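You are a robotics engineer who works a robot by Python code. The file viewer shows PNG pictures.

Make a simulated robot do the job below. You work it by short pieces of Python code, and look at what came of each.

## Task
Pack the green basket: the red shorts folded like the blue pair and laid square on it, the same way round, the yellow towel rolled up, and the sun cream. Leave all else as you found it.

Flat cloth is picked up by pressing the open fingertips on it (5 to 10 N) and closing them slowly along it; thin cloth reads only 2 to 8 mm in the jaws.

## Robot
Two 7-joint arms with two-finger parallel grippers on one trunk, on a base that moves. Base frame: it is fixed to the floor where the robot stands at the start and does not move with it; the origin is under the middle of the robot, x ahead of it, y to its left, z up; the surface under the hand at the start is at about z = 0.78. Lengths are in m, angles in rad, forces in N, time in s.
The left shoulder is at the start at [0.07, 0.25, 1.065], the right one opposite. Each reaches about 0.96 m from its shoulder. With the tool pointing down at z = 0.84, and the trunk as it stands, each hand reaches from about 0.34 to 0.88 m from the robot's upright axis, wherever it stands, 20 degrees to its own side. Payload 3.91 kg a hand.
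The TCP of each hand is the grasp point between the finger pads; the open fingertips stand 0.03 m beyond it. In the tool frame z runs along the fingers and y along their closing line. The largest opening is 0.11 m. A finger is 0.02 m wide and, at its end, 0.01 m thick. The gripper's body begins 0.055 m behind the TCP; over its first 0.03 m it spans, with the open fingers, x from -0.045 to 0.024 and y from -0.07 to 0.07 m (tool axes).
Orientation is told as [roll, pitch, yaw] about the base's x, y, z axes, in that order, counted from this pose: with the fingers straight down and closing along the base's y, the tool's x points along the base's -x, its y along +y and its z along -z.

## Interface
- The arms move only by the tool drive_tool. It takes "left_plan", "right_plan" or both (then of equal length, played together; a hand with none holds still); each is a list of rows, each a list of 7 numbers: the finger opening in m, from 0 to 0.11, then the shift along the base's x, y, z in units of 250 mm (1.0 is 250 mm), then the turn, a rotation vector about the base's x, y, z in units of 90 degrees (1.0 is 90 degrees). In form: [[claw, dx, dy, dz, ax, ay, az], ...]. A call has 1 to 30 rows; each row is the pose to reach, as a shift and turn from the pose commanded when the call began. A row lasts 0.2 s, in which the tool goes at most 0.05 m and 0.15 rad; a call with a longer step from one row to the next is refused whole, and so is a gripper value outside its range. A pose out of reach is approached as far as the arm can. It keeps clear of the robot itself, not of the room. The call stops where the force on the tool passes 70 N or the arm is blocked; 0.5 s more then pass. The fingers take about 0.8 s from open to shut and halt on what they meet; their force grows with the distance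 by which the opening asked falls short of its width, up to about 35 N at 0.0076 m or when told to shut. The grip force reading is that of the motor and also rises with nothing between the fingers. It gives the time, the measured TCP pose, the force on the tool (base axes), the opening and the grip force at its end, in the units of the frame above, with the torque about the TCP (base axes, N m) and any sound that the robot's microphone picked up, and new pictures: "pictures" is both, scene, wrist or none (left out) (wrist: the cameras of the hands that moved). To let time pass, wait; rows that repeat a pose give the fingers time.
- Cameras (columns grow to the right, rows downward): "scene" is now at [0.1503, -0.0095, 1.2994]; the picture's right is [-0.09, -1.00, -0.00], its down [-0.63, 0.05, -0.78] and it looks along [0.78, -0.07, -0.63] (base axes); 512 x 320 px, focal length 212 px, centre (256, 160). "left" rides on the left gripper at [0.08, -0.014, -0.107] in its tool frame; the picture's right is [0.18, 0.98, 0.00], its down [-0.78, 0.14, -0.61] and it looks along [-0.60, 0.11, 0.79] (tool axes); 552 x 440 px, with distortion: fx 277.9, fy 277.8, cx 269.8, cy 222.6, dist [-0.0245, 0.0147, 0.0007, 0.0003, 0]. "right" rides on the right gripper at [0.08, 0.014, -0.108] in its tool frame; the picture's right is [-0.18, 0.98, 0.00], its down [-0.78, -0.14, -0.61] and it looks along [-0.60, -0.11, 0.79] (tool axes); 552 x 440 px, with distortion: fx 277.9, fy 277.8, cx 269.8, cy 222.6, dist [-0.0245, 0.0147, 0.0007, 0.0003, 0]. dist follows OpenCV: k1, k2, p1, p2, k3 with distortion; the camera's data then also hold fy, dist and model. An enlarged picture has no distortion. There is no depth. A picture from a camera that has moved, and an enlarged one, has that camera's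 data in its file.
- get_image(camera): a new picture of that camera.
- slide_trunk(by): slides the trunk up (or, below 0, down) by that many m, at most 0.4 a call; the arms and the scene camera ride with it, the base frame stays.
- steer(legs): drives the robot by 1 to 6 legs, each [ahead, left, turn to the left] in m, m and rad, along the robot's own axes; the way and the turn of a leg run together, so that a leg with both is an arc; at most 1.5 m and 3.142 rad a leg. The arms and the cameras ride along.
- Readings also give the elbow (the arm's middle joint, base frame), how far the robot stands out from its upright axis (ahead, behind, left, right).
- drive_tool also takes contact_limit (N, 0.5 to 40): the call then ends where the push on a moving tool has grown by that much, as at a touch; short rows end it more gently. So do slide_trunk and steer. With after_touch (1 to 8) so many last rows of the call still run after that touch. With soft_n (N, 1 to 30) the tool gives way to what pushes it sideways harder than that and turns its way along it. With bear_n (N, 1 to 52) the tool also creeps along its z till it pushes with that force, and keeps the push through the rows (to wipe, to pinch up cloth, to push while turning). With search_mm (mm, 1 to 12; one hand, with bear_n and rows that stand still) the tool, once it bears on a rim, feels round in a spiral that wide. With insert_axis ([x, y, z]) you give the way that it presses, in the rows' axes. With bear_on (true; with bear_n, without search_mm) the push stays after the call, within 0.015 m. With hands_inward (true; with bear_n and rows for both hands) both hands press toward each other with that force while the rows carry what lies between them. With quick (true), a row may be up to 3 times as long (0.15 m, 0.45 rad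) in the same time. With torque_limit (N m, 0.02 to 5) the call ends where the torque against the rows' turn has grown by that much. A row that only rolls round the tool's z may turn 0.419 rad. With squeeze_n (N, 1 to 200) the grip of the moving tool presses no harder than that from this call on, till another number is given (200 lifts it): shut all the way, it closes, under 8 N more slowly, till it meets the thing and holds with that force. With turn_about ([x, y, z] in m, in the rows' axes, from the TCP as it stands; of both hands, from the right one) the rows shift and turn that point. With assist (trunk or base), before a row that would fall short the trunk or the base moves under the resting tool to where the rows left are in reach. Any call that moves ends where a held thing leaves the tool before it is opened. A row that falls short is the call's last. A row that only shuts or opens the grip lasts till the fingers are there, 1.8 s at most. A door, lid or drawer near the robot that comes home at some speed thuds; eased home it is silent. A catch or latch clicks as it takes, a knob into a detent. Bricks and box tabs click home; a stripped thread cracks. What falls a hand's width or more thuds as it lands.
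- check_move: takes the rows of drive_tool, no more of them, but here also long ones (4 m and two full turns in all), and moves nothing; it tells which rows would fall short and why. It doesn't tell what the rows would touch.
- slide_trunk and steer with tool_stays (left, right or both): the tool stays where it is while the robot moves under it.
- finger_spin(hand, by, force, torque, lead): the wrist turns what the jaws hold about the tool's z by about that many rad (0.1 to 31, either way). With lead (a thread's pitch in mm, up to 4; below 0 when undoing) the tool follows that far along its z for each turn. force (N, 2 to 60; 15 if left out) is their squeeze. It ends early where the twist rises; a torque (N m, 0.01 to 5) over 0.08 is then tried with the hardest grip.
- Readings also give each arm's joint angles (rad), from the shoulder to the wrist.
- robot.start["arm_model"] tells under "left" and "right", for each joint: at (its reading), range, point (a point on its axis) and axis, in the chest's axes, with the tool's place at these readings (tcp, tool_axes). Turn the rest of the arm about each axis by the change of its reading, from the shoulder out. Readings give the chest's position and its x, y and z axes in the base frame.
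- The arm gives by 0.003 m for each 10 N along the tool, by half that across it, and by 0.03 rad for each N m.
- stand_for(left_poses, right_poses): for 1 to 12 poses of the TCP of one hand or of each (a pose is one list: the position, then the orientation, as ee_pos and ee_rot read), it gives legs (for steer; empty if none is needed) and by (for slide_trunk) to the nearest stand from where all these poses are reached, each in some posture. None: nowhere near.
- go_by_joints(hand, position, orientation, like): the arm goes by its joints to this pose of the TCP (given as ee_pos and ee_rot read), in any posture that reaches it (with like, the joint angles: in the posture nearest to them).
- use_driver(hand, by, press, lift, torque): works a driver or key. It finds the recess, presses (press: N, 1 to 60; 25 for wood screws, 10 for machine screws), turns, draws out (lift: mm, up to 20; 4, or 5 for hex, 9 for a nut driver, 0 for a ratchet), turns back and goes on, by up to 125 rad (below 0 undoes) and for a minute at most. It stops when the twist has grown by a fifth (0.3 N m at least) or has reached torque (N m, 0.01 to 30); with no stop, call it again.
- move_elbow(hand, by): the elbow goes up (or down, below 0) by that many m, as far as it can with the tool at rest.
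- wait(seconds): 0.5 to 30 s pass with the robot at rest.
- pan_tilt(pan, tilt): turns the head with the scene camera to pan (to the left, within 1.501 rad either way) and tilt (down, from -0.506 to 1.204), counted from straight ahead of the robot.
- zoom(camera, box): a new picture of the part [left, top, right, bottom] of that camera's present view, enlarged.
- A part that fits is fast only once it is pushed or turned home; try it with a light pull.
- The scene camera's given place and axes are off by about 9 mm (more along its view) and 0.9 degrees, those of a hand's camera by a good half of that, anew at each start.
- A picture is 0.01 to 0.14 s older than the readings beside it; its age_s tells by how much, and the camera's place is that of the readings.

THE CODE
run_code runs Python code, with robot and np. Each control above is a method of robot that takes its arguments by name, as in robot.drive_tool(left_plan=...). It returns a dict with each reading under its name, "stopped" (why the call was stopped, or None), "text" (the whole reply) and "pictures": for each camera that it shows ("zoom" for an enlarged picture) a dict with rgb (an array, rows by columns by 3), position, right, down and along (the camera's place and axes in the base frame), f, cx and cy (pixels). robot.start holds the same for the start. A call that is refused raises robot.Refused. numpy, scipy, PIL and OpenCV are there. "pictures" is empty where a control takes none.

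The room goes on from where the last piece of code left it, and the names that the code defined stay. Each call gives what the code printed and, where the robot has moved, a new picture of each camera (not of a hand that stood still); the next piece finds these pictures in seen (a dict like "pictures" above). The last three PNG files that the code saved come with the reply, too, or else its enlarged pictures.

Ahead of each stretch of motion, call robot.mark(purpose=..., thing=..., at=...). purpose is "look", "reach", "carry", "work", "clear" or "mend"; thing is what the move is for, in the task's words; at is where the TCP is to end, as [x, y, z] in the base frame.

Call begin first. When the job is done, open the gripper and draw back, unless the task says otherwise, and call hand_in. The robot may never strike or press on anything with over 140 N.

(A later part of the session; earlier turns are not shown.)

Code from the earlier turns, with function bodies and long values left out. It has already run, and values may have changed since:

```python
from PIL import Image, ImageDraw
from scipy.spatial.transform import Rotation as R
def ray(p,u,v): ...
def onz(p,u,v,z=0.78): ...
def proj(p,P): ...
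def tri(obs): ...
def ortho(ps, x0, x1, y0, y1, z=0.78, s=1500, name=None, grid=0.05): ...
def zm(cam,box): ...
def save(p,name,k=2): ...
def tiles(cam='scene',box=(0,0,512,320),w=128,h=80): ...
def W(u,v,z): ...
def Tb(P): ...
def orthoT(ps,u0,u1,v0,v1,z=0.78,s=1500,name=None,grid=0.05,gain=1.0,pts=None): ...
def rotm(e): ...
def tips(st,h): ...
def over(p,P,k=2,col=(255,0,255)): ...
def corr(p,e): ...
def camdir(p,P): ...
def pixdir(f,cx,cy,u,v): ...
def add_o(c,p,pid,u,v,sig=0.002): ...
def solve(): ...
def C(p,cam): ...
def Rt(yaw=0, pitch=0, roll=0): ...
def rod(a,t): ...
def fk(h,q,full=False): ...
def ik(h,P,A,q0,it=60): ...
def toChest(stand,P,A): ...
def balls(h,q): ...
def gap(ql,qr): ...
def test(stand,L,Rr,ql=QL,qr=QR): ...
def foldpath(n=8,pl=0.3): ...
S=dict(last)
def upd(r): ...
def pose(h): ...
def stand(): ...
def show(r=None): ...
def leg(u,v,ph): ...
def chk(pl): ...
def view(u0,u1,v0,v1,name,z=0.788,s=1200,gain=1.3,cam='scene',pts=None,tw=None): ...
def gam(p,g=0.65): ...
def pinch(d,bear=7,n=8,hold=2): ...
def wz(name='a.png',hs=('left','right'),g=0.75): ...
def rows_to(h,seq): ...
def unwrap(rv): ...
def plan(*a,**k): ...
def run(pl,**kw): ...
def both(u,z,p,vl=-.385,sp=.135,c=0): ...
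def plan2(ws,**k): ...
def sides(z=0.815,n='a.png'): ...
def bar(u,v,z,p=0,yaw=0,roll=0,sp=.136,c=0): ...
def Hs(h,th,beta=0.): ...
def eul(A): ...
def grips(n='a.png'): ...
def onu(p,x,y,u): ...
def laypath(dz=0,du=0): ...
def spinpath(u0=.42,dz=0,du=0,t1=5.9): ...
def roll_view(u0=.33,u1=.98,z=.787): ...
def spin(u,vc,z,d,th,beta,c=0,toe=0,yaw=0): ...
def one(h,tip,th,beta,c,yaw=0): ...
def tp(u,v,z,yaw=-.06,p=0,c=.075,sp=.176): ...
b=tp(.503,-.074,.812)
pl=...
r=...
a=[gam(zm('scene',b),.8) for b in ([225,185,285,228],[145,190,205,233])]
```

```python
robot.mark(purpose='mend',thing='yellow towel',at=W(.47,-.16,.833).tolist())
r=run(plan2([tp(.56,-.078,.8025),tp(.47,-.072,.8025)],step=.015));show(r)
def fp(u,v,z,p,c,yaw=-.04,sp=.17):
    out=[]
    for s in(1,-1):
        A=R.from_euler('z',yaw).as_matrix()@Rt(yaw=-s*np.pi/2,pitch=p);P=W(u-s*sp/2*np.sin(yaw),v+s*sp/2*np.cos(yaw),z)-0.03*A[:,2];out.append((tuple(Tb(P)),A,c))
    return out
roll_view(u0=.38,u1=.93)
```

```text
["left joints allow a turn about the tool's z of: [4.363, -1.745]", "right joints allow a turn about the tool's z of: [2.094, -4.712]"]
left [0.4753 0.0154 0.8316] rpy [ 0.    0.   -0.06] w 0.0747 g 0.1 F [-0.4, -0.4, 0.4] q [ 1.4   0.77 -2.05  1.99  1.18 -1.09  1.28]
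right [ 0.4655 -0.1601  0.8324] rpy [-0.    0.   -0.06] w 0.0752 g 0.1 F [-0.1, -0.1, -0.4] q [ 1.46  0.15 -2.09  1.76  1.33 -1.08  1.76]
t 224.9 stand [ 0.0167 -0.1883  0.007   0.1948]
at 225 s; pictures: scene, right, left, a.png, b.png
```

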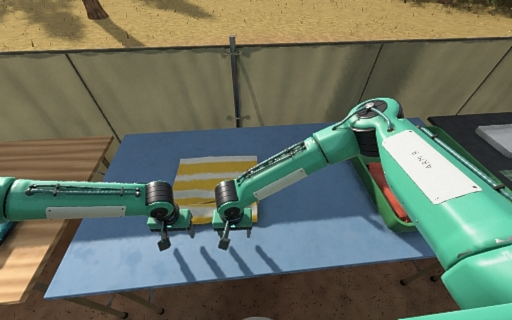

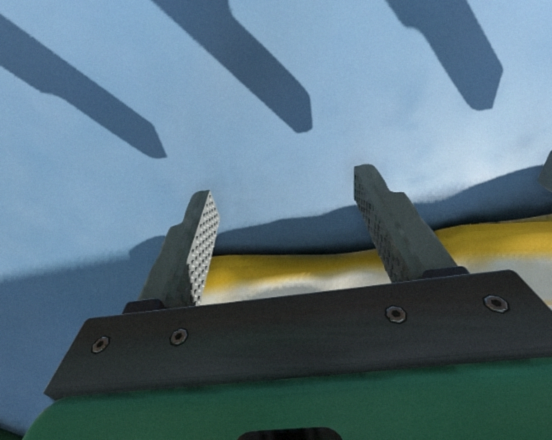

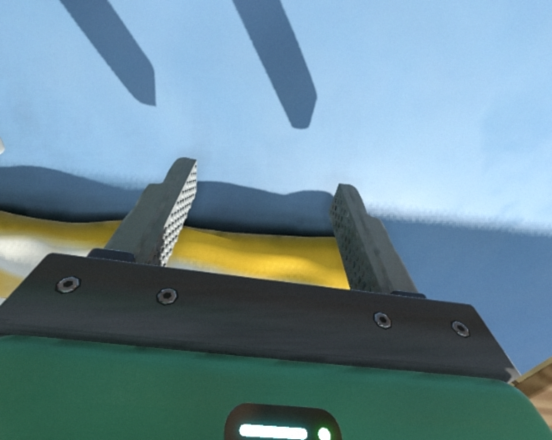

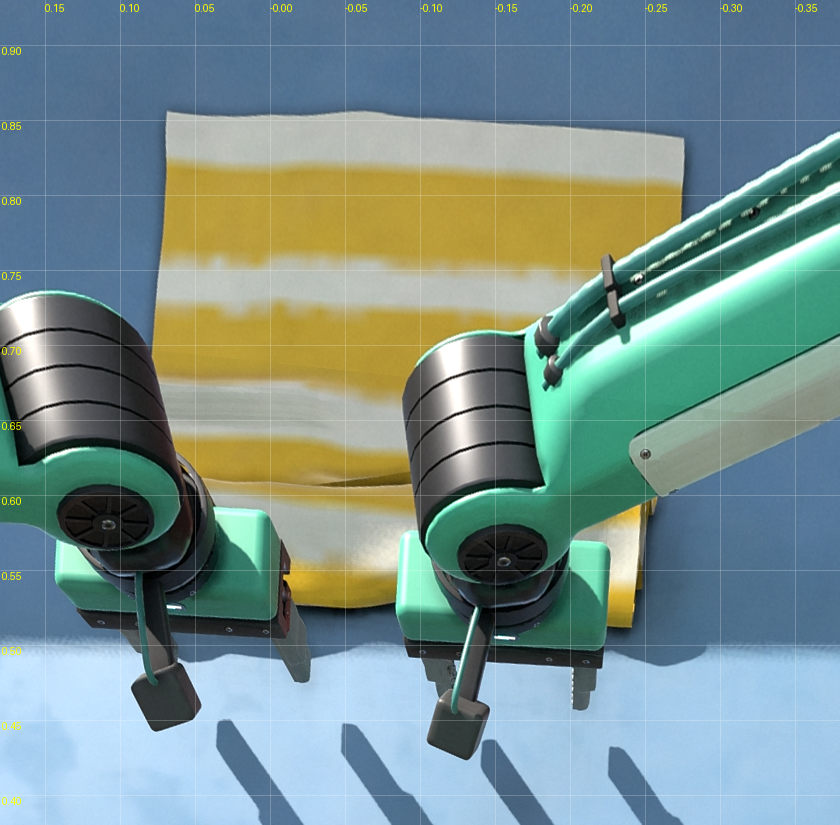

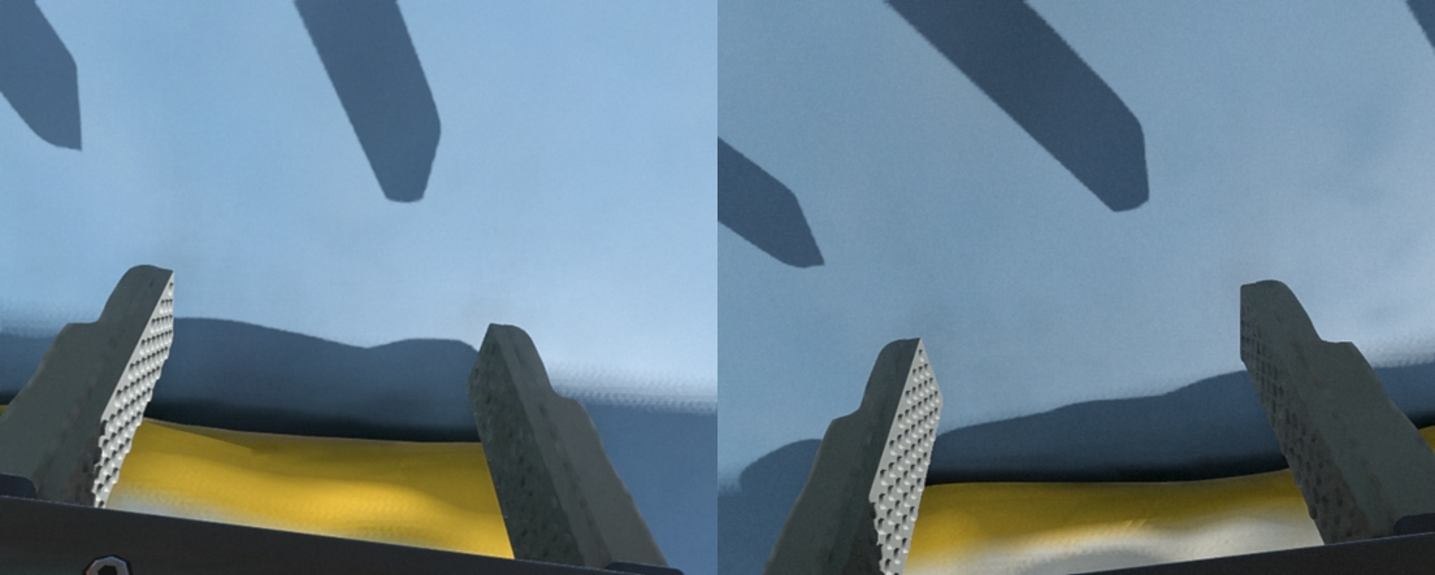

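```python
vc=-0.075
def nf(un,p,w,zn=.7825): return (un+(w/2+.013)*np.cos(p), zn+(w/2+.013)*np.sin(p))
ur=.524
c0=nf(ur-.016,.6,.075)
def fp(u,v,z,p,c,yaw=-.04,sp=.17,tw=1.):
    out=[]
    for s in(1,-1):
        A=R.from_euler('z',yaw).as_matrix()@Rt(yaw=-s*np.pi/2*tw,pitch=p);P=W(u-s*sp/2*np.sin(yaw),v+s*sp/2*np.cos(yaw),z)-0.03*A[:,2];out.append((tuple(Tb(P)),A,c))
    return out
pre=[fp(.47,vc,.85,.1,.075,sp=.23,tw=.15),fp(.5,vc,.875,.4,.075,sp=.22,tw=.7),fp(c0[0]-.02,vc,c0[1]+.04,.6,.075)]
flip=[fp(c0[0],vc,c0[1],.6,.075),fp(ur+.025,vc,.797,.6,.02),fp(ur-.03,vc,.855,0,.02),fp(ur+.05,vc,.82,-.8,.02),fp(ur+.10,vc,.88,-.8,.02)]
chk(plan2(pre+flip,step=.04,rot=.14))
pl=plan2(pre,step=.035,rot=.14)
if chk(pl):
    robot.mark(purpose='reach',thing='yellow towel',at=W(c0[0]-.017,.01,c0[1]+.025).tolist())
    r=run(pl);show(r)
    roll_view(u0=.38,u1=.93)
```

```text
28 rows: right hand would fall short: row 28 (row 28: the arm is stretched; short by 0.016 m and 0.0 rad; the last pose is in reach with the trunk moved by -0.05 m; with assist the robot looks for a place from which the rows are in reach)
14 rows: every row is in reach
["left joints allow a turn about the tool's z of: [3.491, -4.538]", "right joints allow a turn about the tool's z of: [3.84, -4.014]"]
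left [0.516  0.0106 0.8759] rpy [ 0.6   0.   -1.61] w 0.0747 g 0.1 F [-0.6, -0.3, 0.2] q [ 1.47  0.79 -2.18  2.18  0.4  -1.13  0.24]
right [ 0.5087 -0.1586  0.8761] rpy [-0.6  -0.    1.53] w 0.0752 g 0.0 F [-0.2, 0.5, -0.7] q [ 1.62  0.01 -2.27  1.91  0.78 -1.23  0.72]
t 228.2 stand [ 0.0167 -0.1883  0.007   0.195 ]
at 228 s; pictures: scene, right, left, a.png, b.png
```

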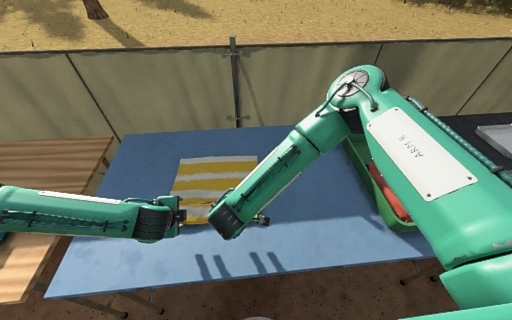

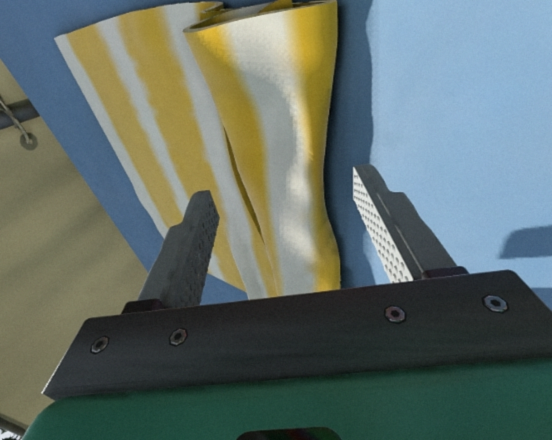

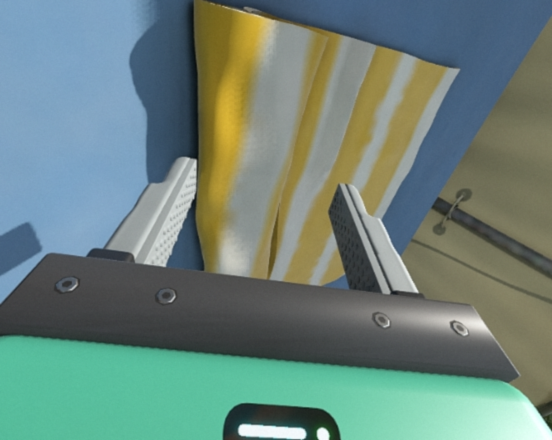

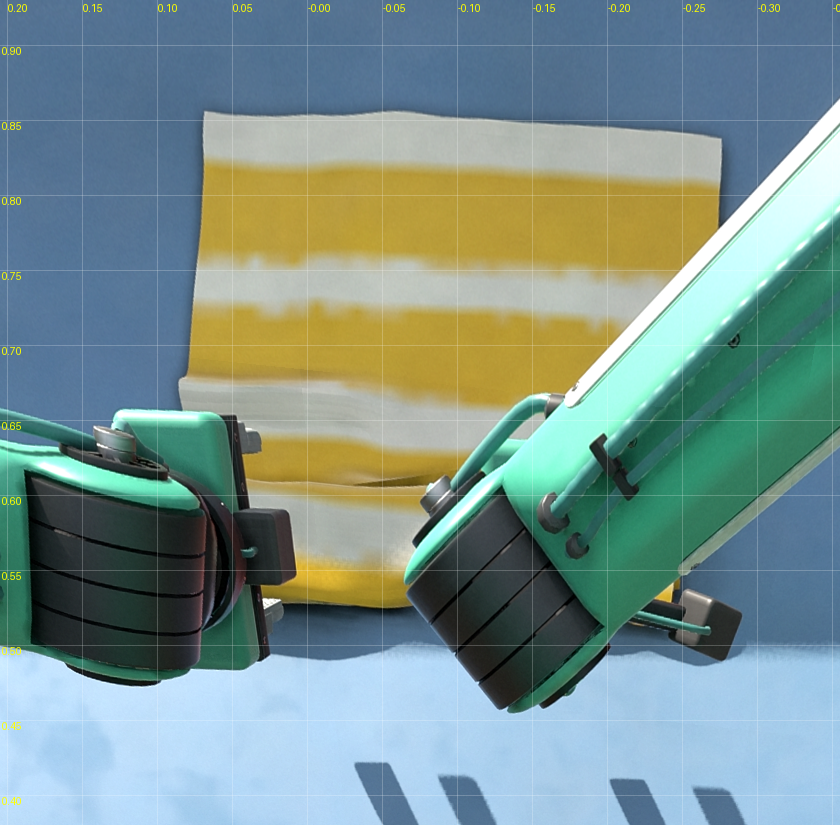

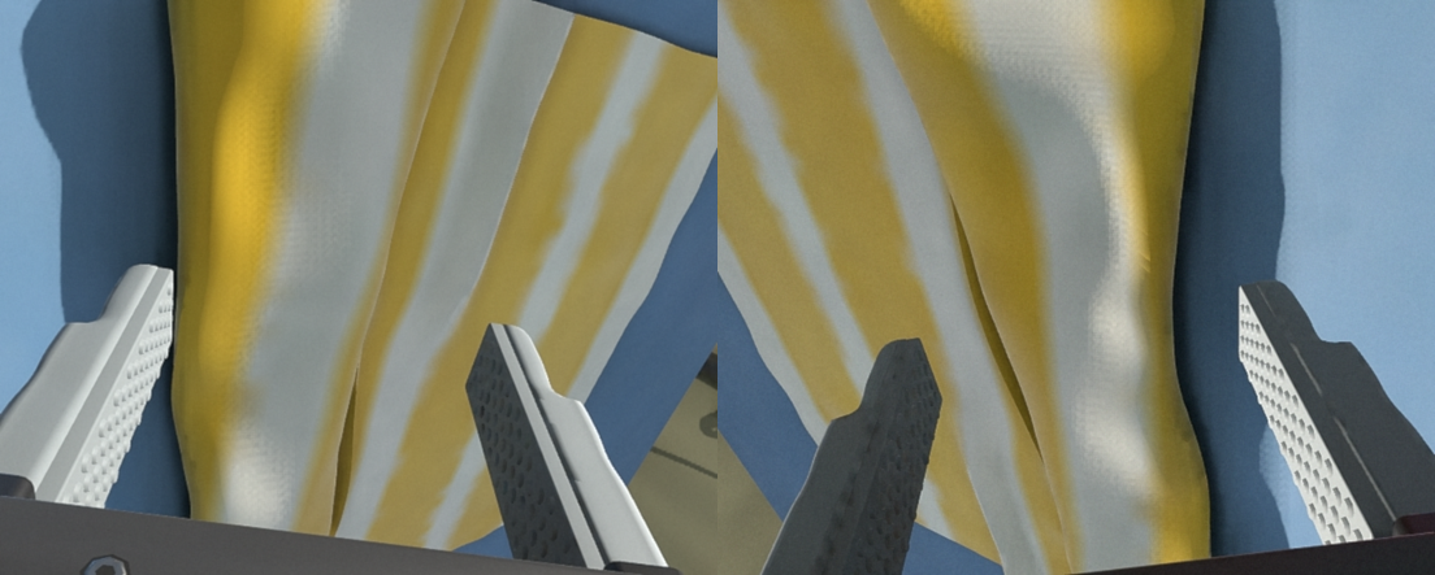

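```python
def wmap(z=.797,u0=.42,u1=.9,n='a.png'):
    import os
    orthoT(C(tiles('left',(40,0,480,300),184,147),'left'),u0,u1,vc-.2,vc+.22,z=z,s=1600,name='l.png',pts=[Tb(p) for p in tips(S,'left')])
    orthoT(C(tiles('right',(40,0,480,300),184,147),'right'),u0,u1,vc-.22,vc+.2,z=z,s=1600,name='r.png',pts=[Tb(p) for p in tips(S,'right')])
    Image.fromarray(np.hstack([np.array(Image.open('l.png')),np.array(Image.open('r.png'))])).save(n);os.remove('l.png');os.remove('r.png')
wmap()
```

```text
at 228 s; pictures: a.png
```

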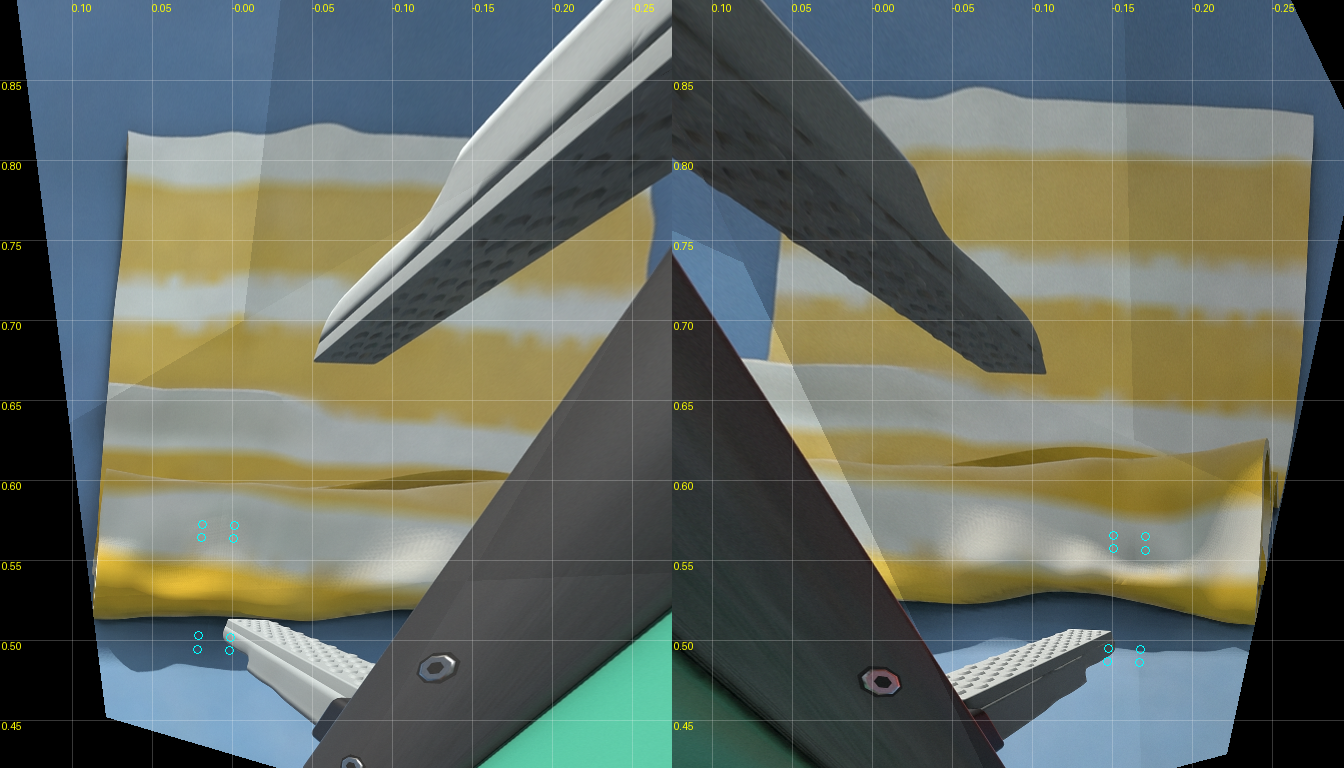

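```python
def grab(ur,yaw=0,w=.075,p=.6,wf=.026):
    a=nf(ur-.018,p,w);b=nf(ur+.004,p,wf)
    r=run(plan2([fp(a[0]-.003,vc,a[1]+.012,p,w,yaw),fp(a[0],vc,a[1],p,w,yaw)],step=.02),squeeze_n=12)
    if r['stopped']: return r
    pl=plan2([fp(b[0],vc,b[1],p,wf,yaw)],n=6,ease=False)
    for k in pl: pl[k]+=[[c]+pl[k][-1][1:] for c in (.014,0,0)]
    return run(pl)
robot.mark(purpose='reach',thing='yellow towel',at=W(.527,.01,.822).tolist())
r=grab(.518);show(r)
save(np.hstack([zm(h,[120,0,440,296])['rgb'] for h in('left','right')]),'b.png',1.3)
```

```text
["left joints allow a turn about the tool's z of: [3.665, -4.538]", "right joints allow a turn about the tool's z of: [4.014, -3.84]"]
left [0.526  0.0095 0.8222] rpy [ 0.6   0.   -1.57] w 0.013 g 9.3 F [-0.2, -0.3, 0.9] q [ 1.36  0.74 -2.17  2.05  0.32 -1.1   0.3 ]
right [ 0.527  -0.1605  0.8228] rpy [-0.6   0.    1.58] w 0.0085 g 12.5 F [0.2, 0.6, 1.3] q [ 1.45  0.07 -2.23  1.79  0.64 -1.22  0.58]
t 235.6 stand [ 0.0167 -0.1883  0.007   0.195 ]
at 236 s; pictures: scene, right, left, b.png
```

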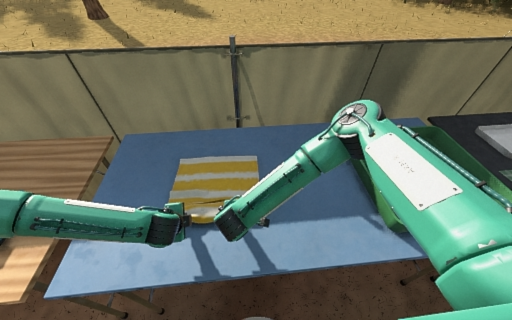

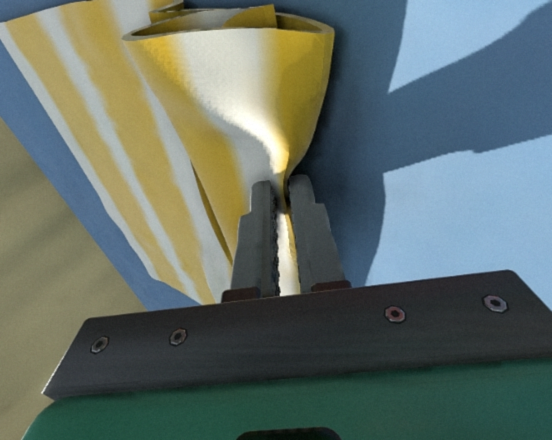

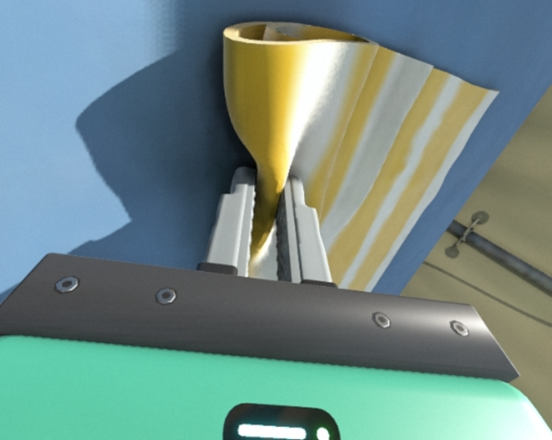

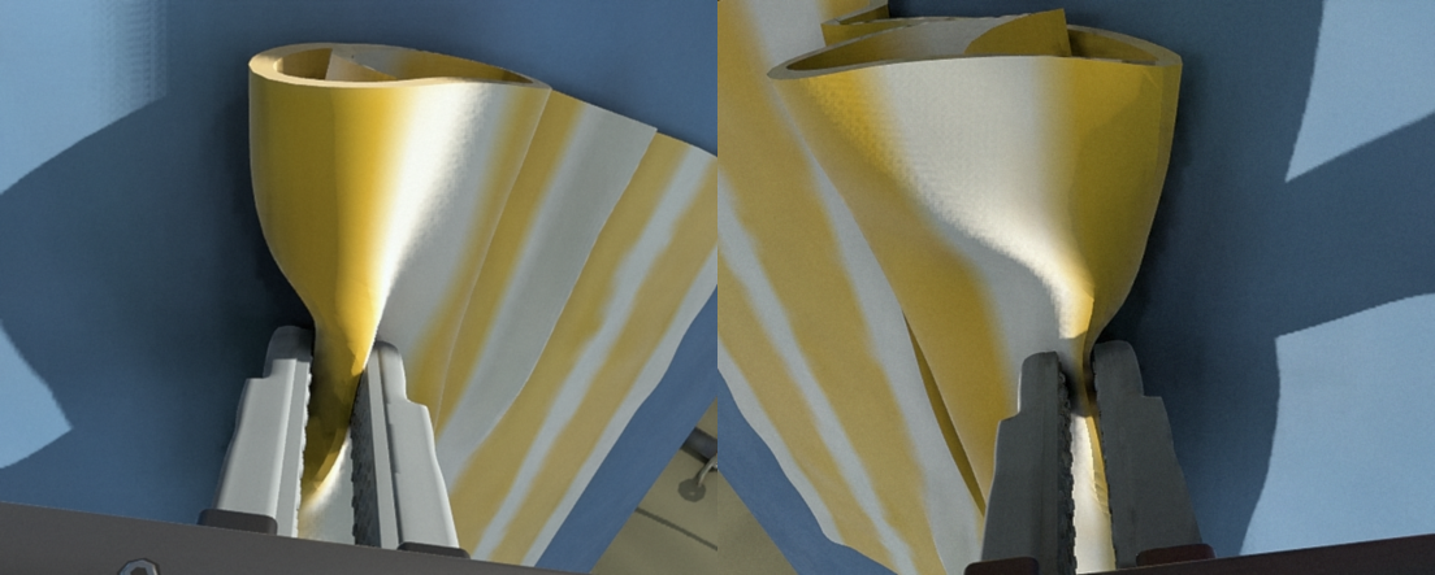

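```python
robot.mark(purpose='work',thing='yellow towel',at=W(.6,.01,.845).tolist())
pl=plan2([fp(.52,vc+.001,.806,.6,0,0),fp(.46,vc+.004,.81,.55,0,-.03)],step=.025)
r=run(pl);show(r)
wmap(n='c.png',u0=.38,u1=.86)
pl=plan2([fp(.473,vc+.003,.835,.3,0,-.04),fp(.512,vc+.001,.852,-.1,0,-.04),fp(.552,vc-.001,.845,-.5,0,-.04),fp(.58,vc-.002,.823,-.8,0,-.04)],step=.02,rot=.13)
if chk(pl):
    r=run(pl);show(r)
    roll_view(u0=.38,u1=.93)
```

```text
["left joints allow a turn about the tool's z of: [3.665, -4.538]", "right joints allow a turn about the tool's z of: [3.84, -4.014]"]
left [0.4469 0.0151 0.8357] rpy [ 0.55  0.   -1.6 ] w 0.0125 g 9.5 F [0.0, -0.5, 0.1] q [ 1.29  0.83 -2.17  2.25  0.26 -1.22  0.28]
right [ 0.4416 -0.1554  0.8353] rpy [-0.56 -0.    1.54] w 0.008 g 11.4 F [-0.1, 0.6, -1.1] q [ 1.42  0.04 -2.22  1.96  0.66 -1.39  0.73]
t 237.1 stand [ 0.0167 -0.1884  0.007   0.1952]
12 rows: every row is in reach
["left joints allow a turn about the tool's z of: [1.92, -4.189]", "right joints allow a turn about the tool's z of: [4.014, -2.094]"]
left [0.6048 0.0075 0.8431] rpy [-0.81 -0.   -1.61] w 0.0132 g 12.8 F [-1.0, -0.7, 0.5] q [ 1.33  0.31 -1.98  0.9   2.09 -1.75 -1.09]
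right [ 0.5984 -0.1629  0.8437] rpy [0.8  0.01 1.53] w 0.0065 g 10.1 F [-0.4, 0.6, -0.9] q [ 1.22 -0.11 -1.8   0.55  2.07 -1.79 -0.87]
t 241.0 stand [ 0.0167 -0.1883  0.007   0.1954]
at 241 s; pictures: scene, right, left, c.png, a.png, b.png
```

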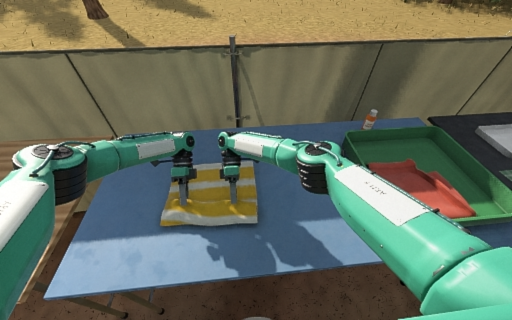

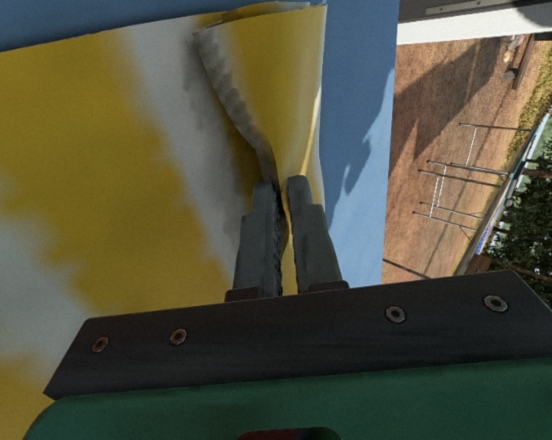

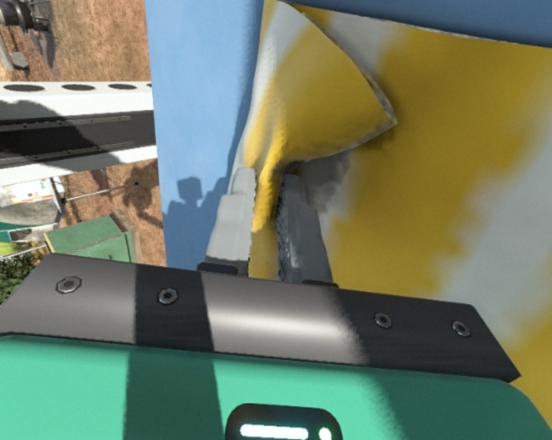

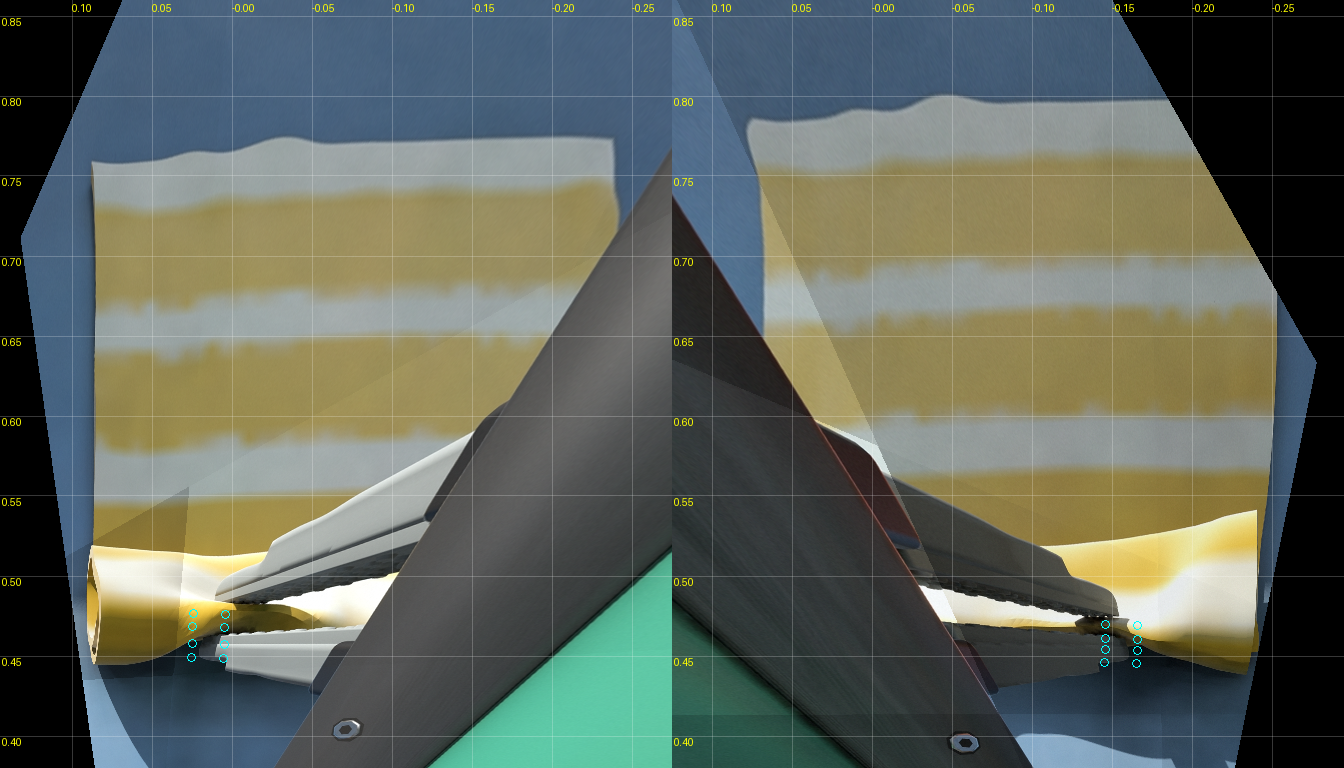

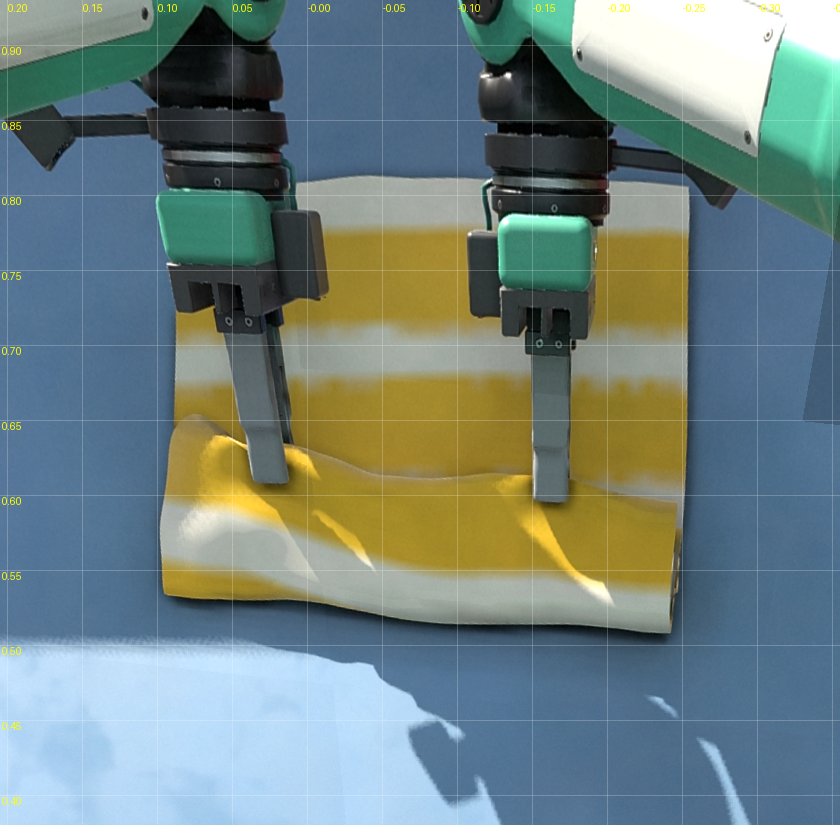

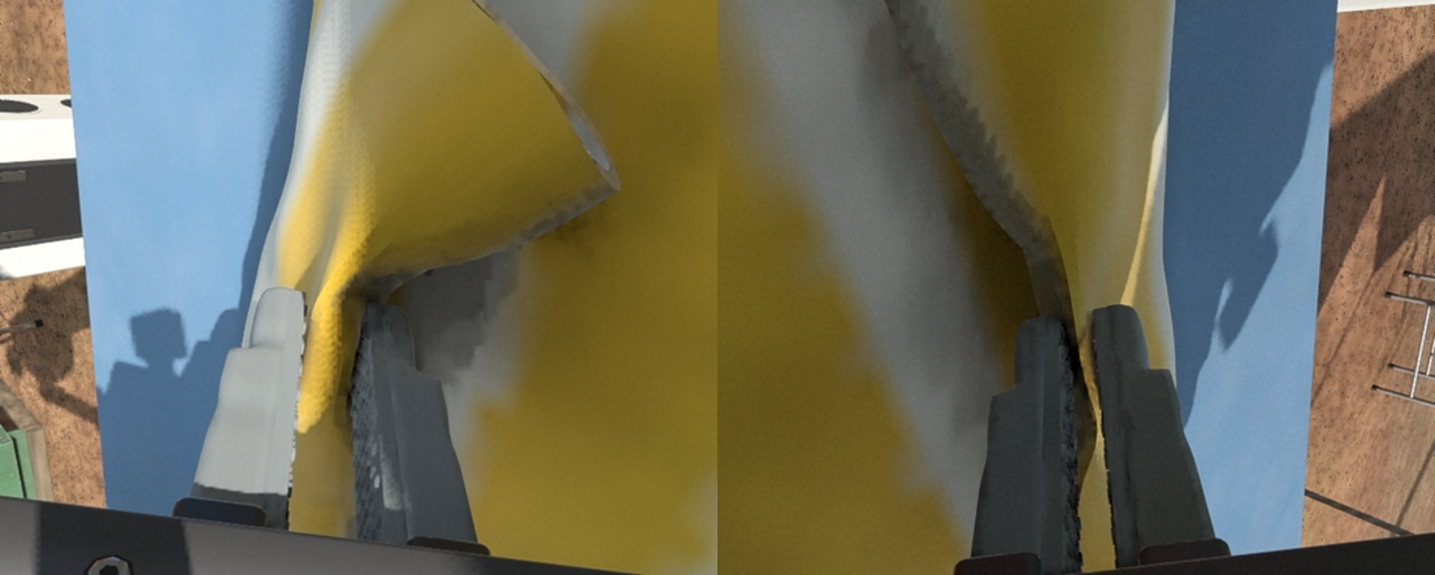

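```python
show()
save(np.hstack([robot.get_image(camera=h)['pictures'][h]['rgb'] for h in('left','right')]),'b.png',1.3)
view(.33,.98,vc-.28,vc+.28,'a.png',z=.787,s=1500,tw=(88,55))
save(robot.get_image(camera='scene')['pictures']['scene']['rgb'],'c.png',2)
```

```text
left [0.6048 0.0075 0.8431] rpy [-0.81 -0.   -1.61] w 0.0132 g 12.8 F [-1.0, -0.7, 0.5] q [ 1.33  0.31 -1.98  0.9   2.09 -1.75 -1.09]
right [ 0.5984 -0.1629  0.8437] rpy [0.8  0.01 1.53] w 0.0065 g 10.1 F [-0.4, 0.6, -0.9] q [ 1.22 -0.11 -1.8   0.55  2.07 -1.79 -0.87]
t 241.0 stand [ 0.0167 -0.1883  0.007   0.1954]
at 241 s; pictures: b.png, a.png, c.png
```

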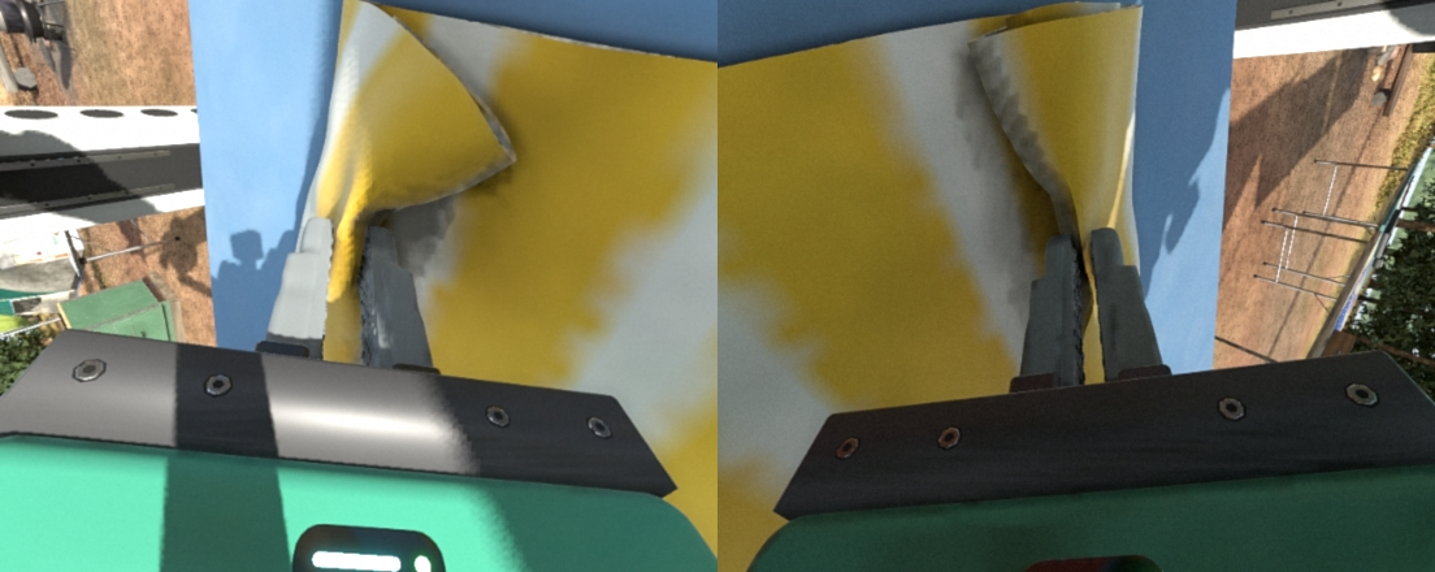

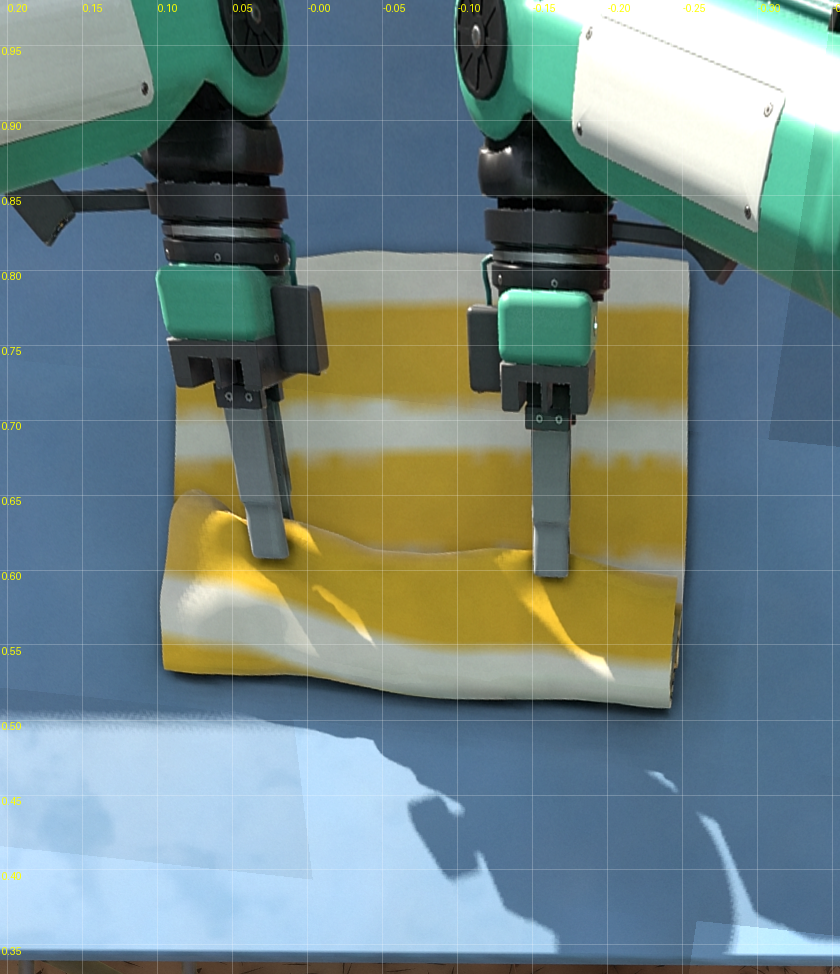

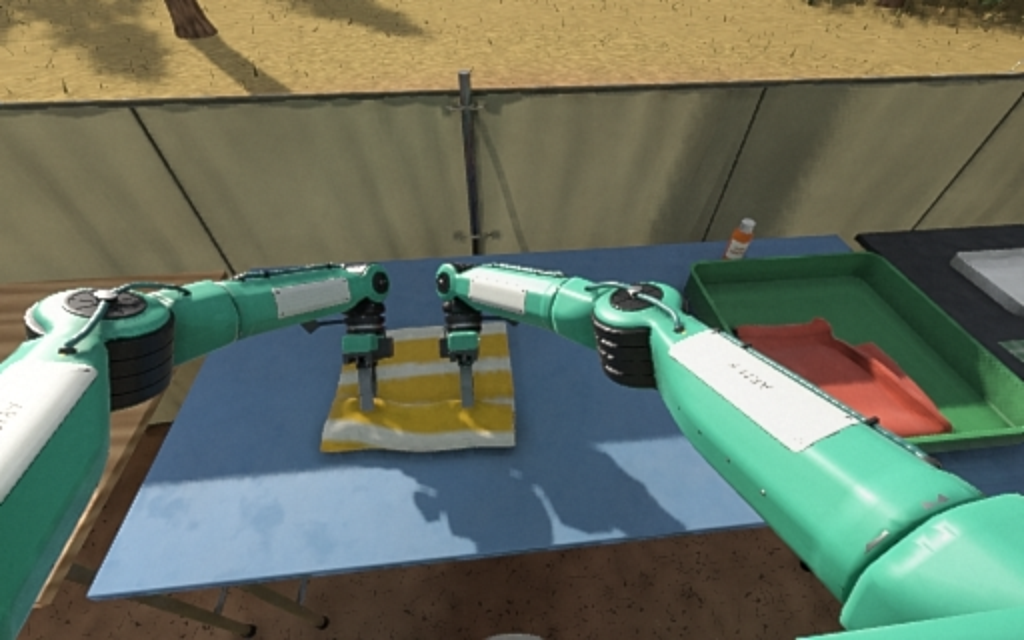

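```python
pa=plan2([fp(.575,vc-.002,.812,-.8,0),fp(.566,vc-.002,.805,-.8,0)],step=.012)
chk(pa)
robot.mark(purpose='work',thing='yellow towel',at=W(*fp(.566,vc-.002,.805,-.8,0)[0][0]).tolist())
r=run(pa);show(r)
save(np.hstack([robot.get_image(camera=h)['pictures'][h]['rgb'] for h in('left','right')]),'b.png',1.3)
view(.33,.98,vc-.28,vc+.28,'a.png',z=.787,s=1500,tw=(88,55))
pb=plan2([fp(.569,vc-.002,.809,-.78,.028),fp(.59,vc-.002,.816,-.68,.04),fp(.605,vc-.002,.855,-.4,.06)],step=.02)
chk(pb)
```

```text
4 rows: every row is in reach
["left joints allow a turn about the tool's z of: [1.92, -4.189]", "right joints allow a turn about the tool's z of: [4.014, -2.094]"]
left [0.5912 0.0072 0.8259] rpy [-0.8  -0.   -1.61] w 0.0132 g 12.4 F [-0.2, 0.0, 1.3] q [ 1.32  0.32 -2.02  0.93  2.1  -1.7  -1.08]
right [ 0.5841 -0.1633  0.8266] rpy [ 0.8  -0.    1.53] w 0.0065 g 10.1 F [0.4, 0.9, 1.6] q [ 1.2  -0.08 -1.8   0.62  2.06 -1.74 -0.84]
t 242.3 stand [ 0.0167 -0.1883  0.007   0.1955]
5 rows: every row is in reach
at 242 s; pictures: scene, right, left, b.png, a.png
```

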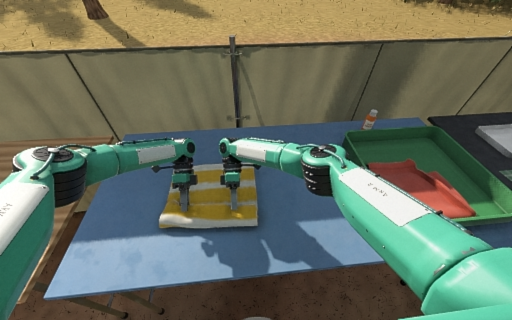

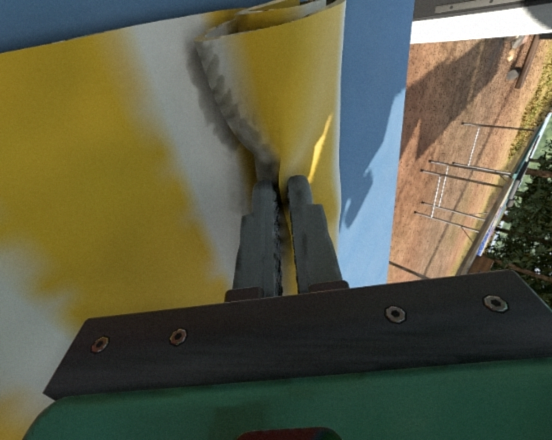

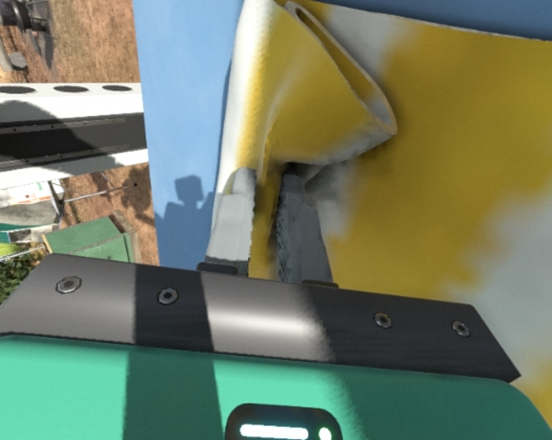

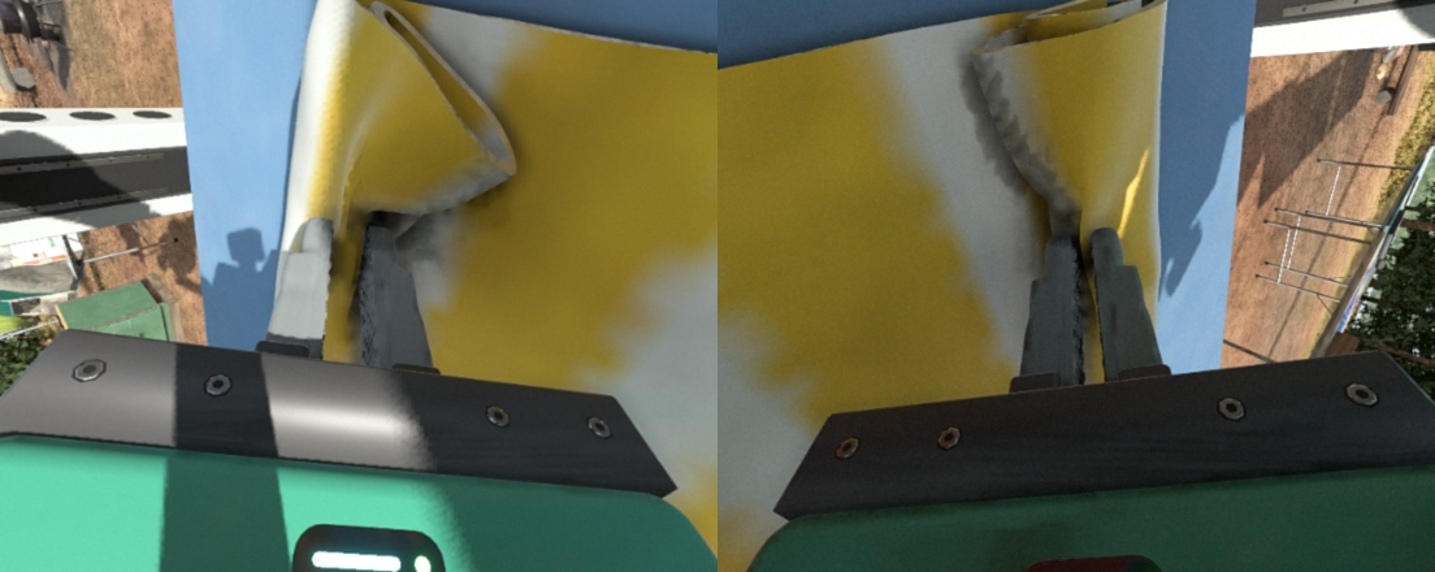

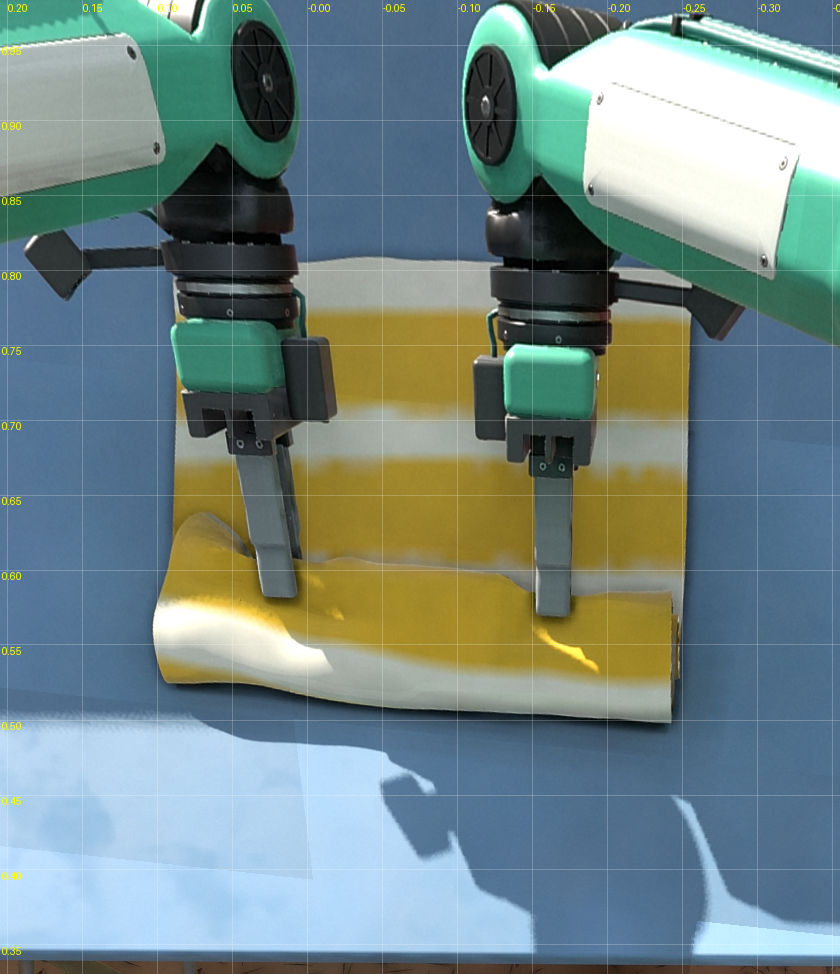

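```python
robot.mark(purpose='clear',thing='yellow towel',at=W(*fp(.605,vc-.002,.855,-.4,.06)[0][0]).tolist())
pb=plan2([fp(.569,vc-.002,.809,-.78,.028),fp(.59,vc-.002,.816,-.68,.04),fp(.605,vc-.002,.855,-.4,.06)],step=.018)
for k in pb: pb[k]=[[.024,0,0,0,0,0,0]]+[[max(x[0],.026)]+x[1:] for x in pb[k]]
r=run(pb);show(r)
roll_view()
```

```text
["left joints allow a turn about the tool's z of: [2.094, -4.014]", "right joints allow a turn about the tool's z of: [3.84, -2.269]"]
left [0.6194 0.0073 0.8829] rpy [-0.4   0.   -1.61] w 0.0602 g 0.0 F [-0.8, -0.4, 0.5] q [ 1.52  0.48 -2.02  1.31  1.92 -1.4  -0.88]
right [ 0.613  -0.1616  0.8816] rpy [0.4  0.   1.54] w 0.06 g 0.0 F [-0.5, 0.6, -0.5] q [ 1.4   0.07 -1.86  1.06  1.91 -1.44 -0.6 ]
t 249.7 stand [ 0.0167 -0.1883  0.007   0.1926]
at 250 s; pictures: scene, right, left, a.png, b.png
```

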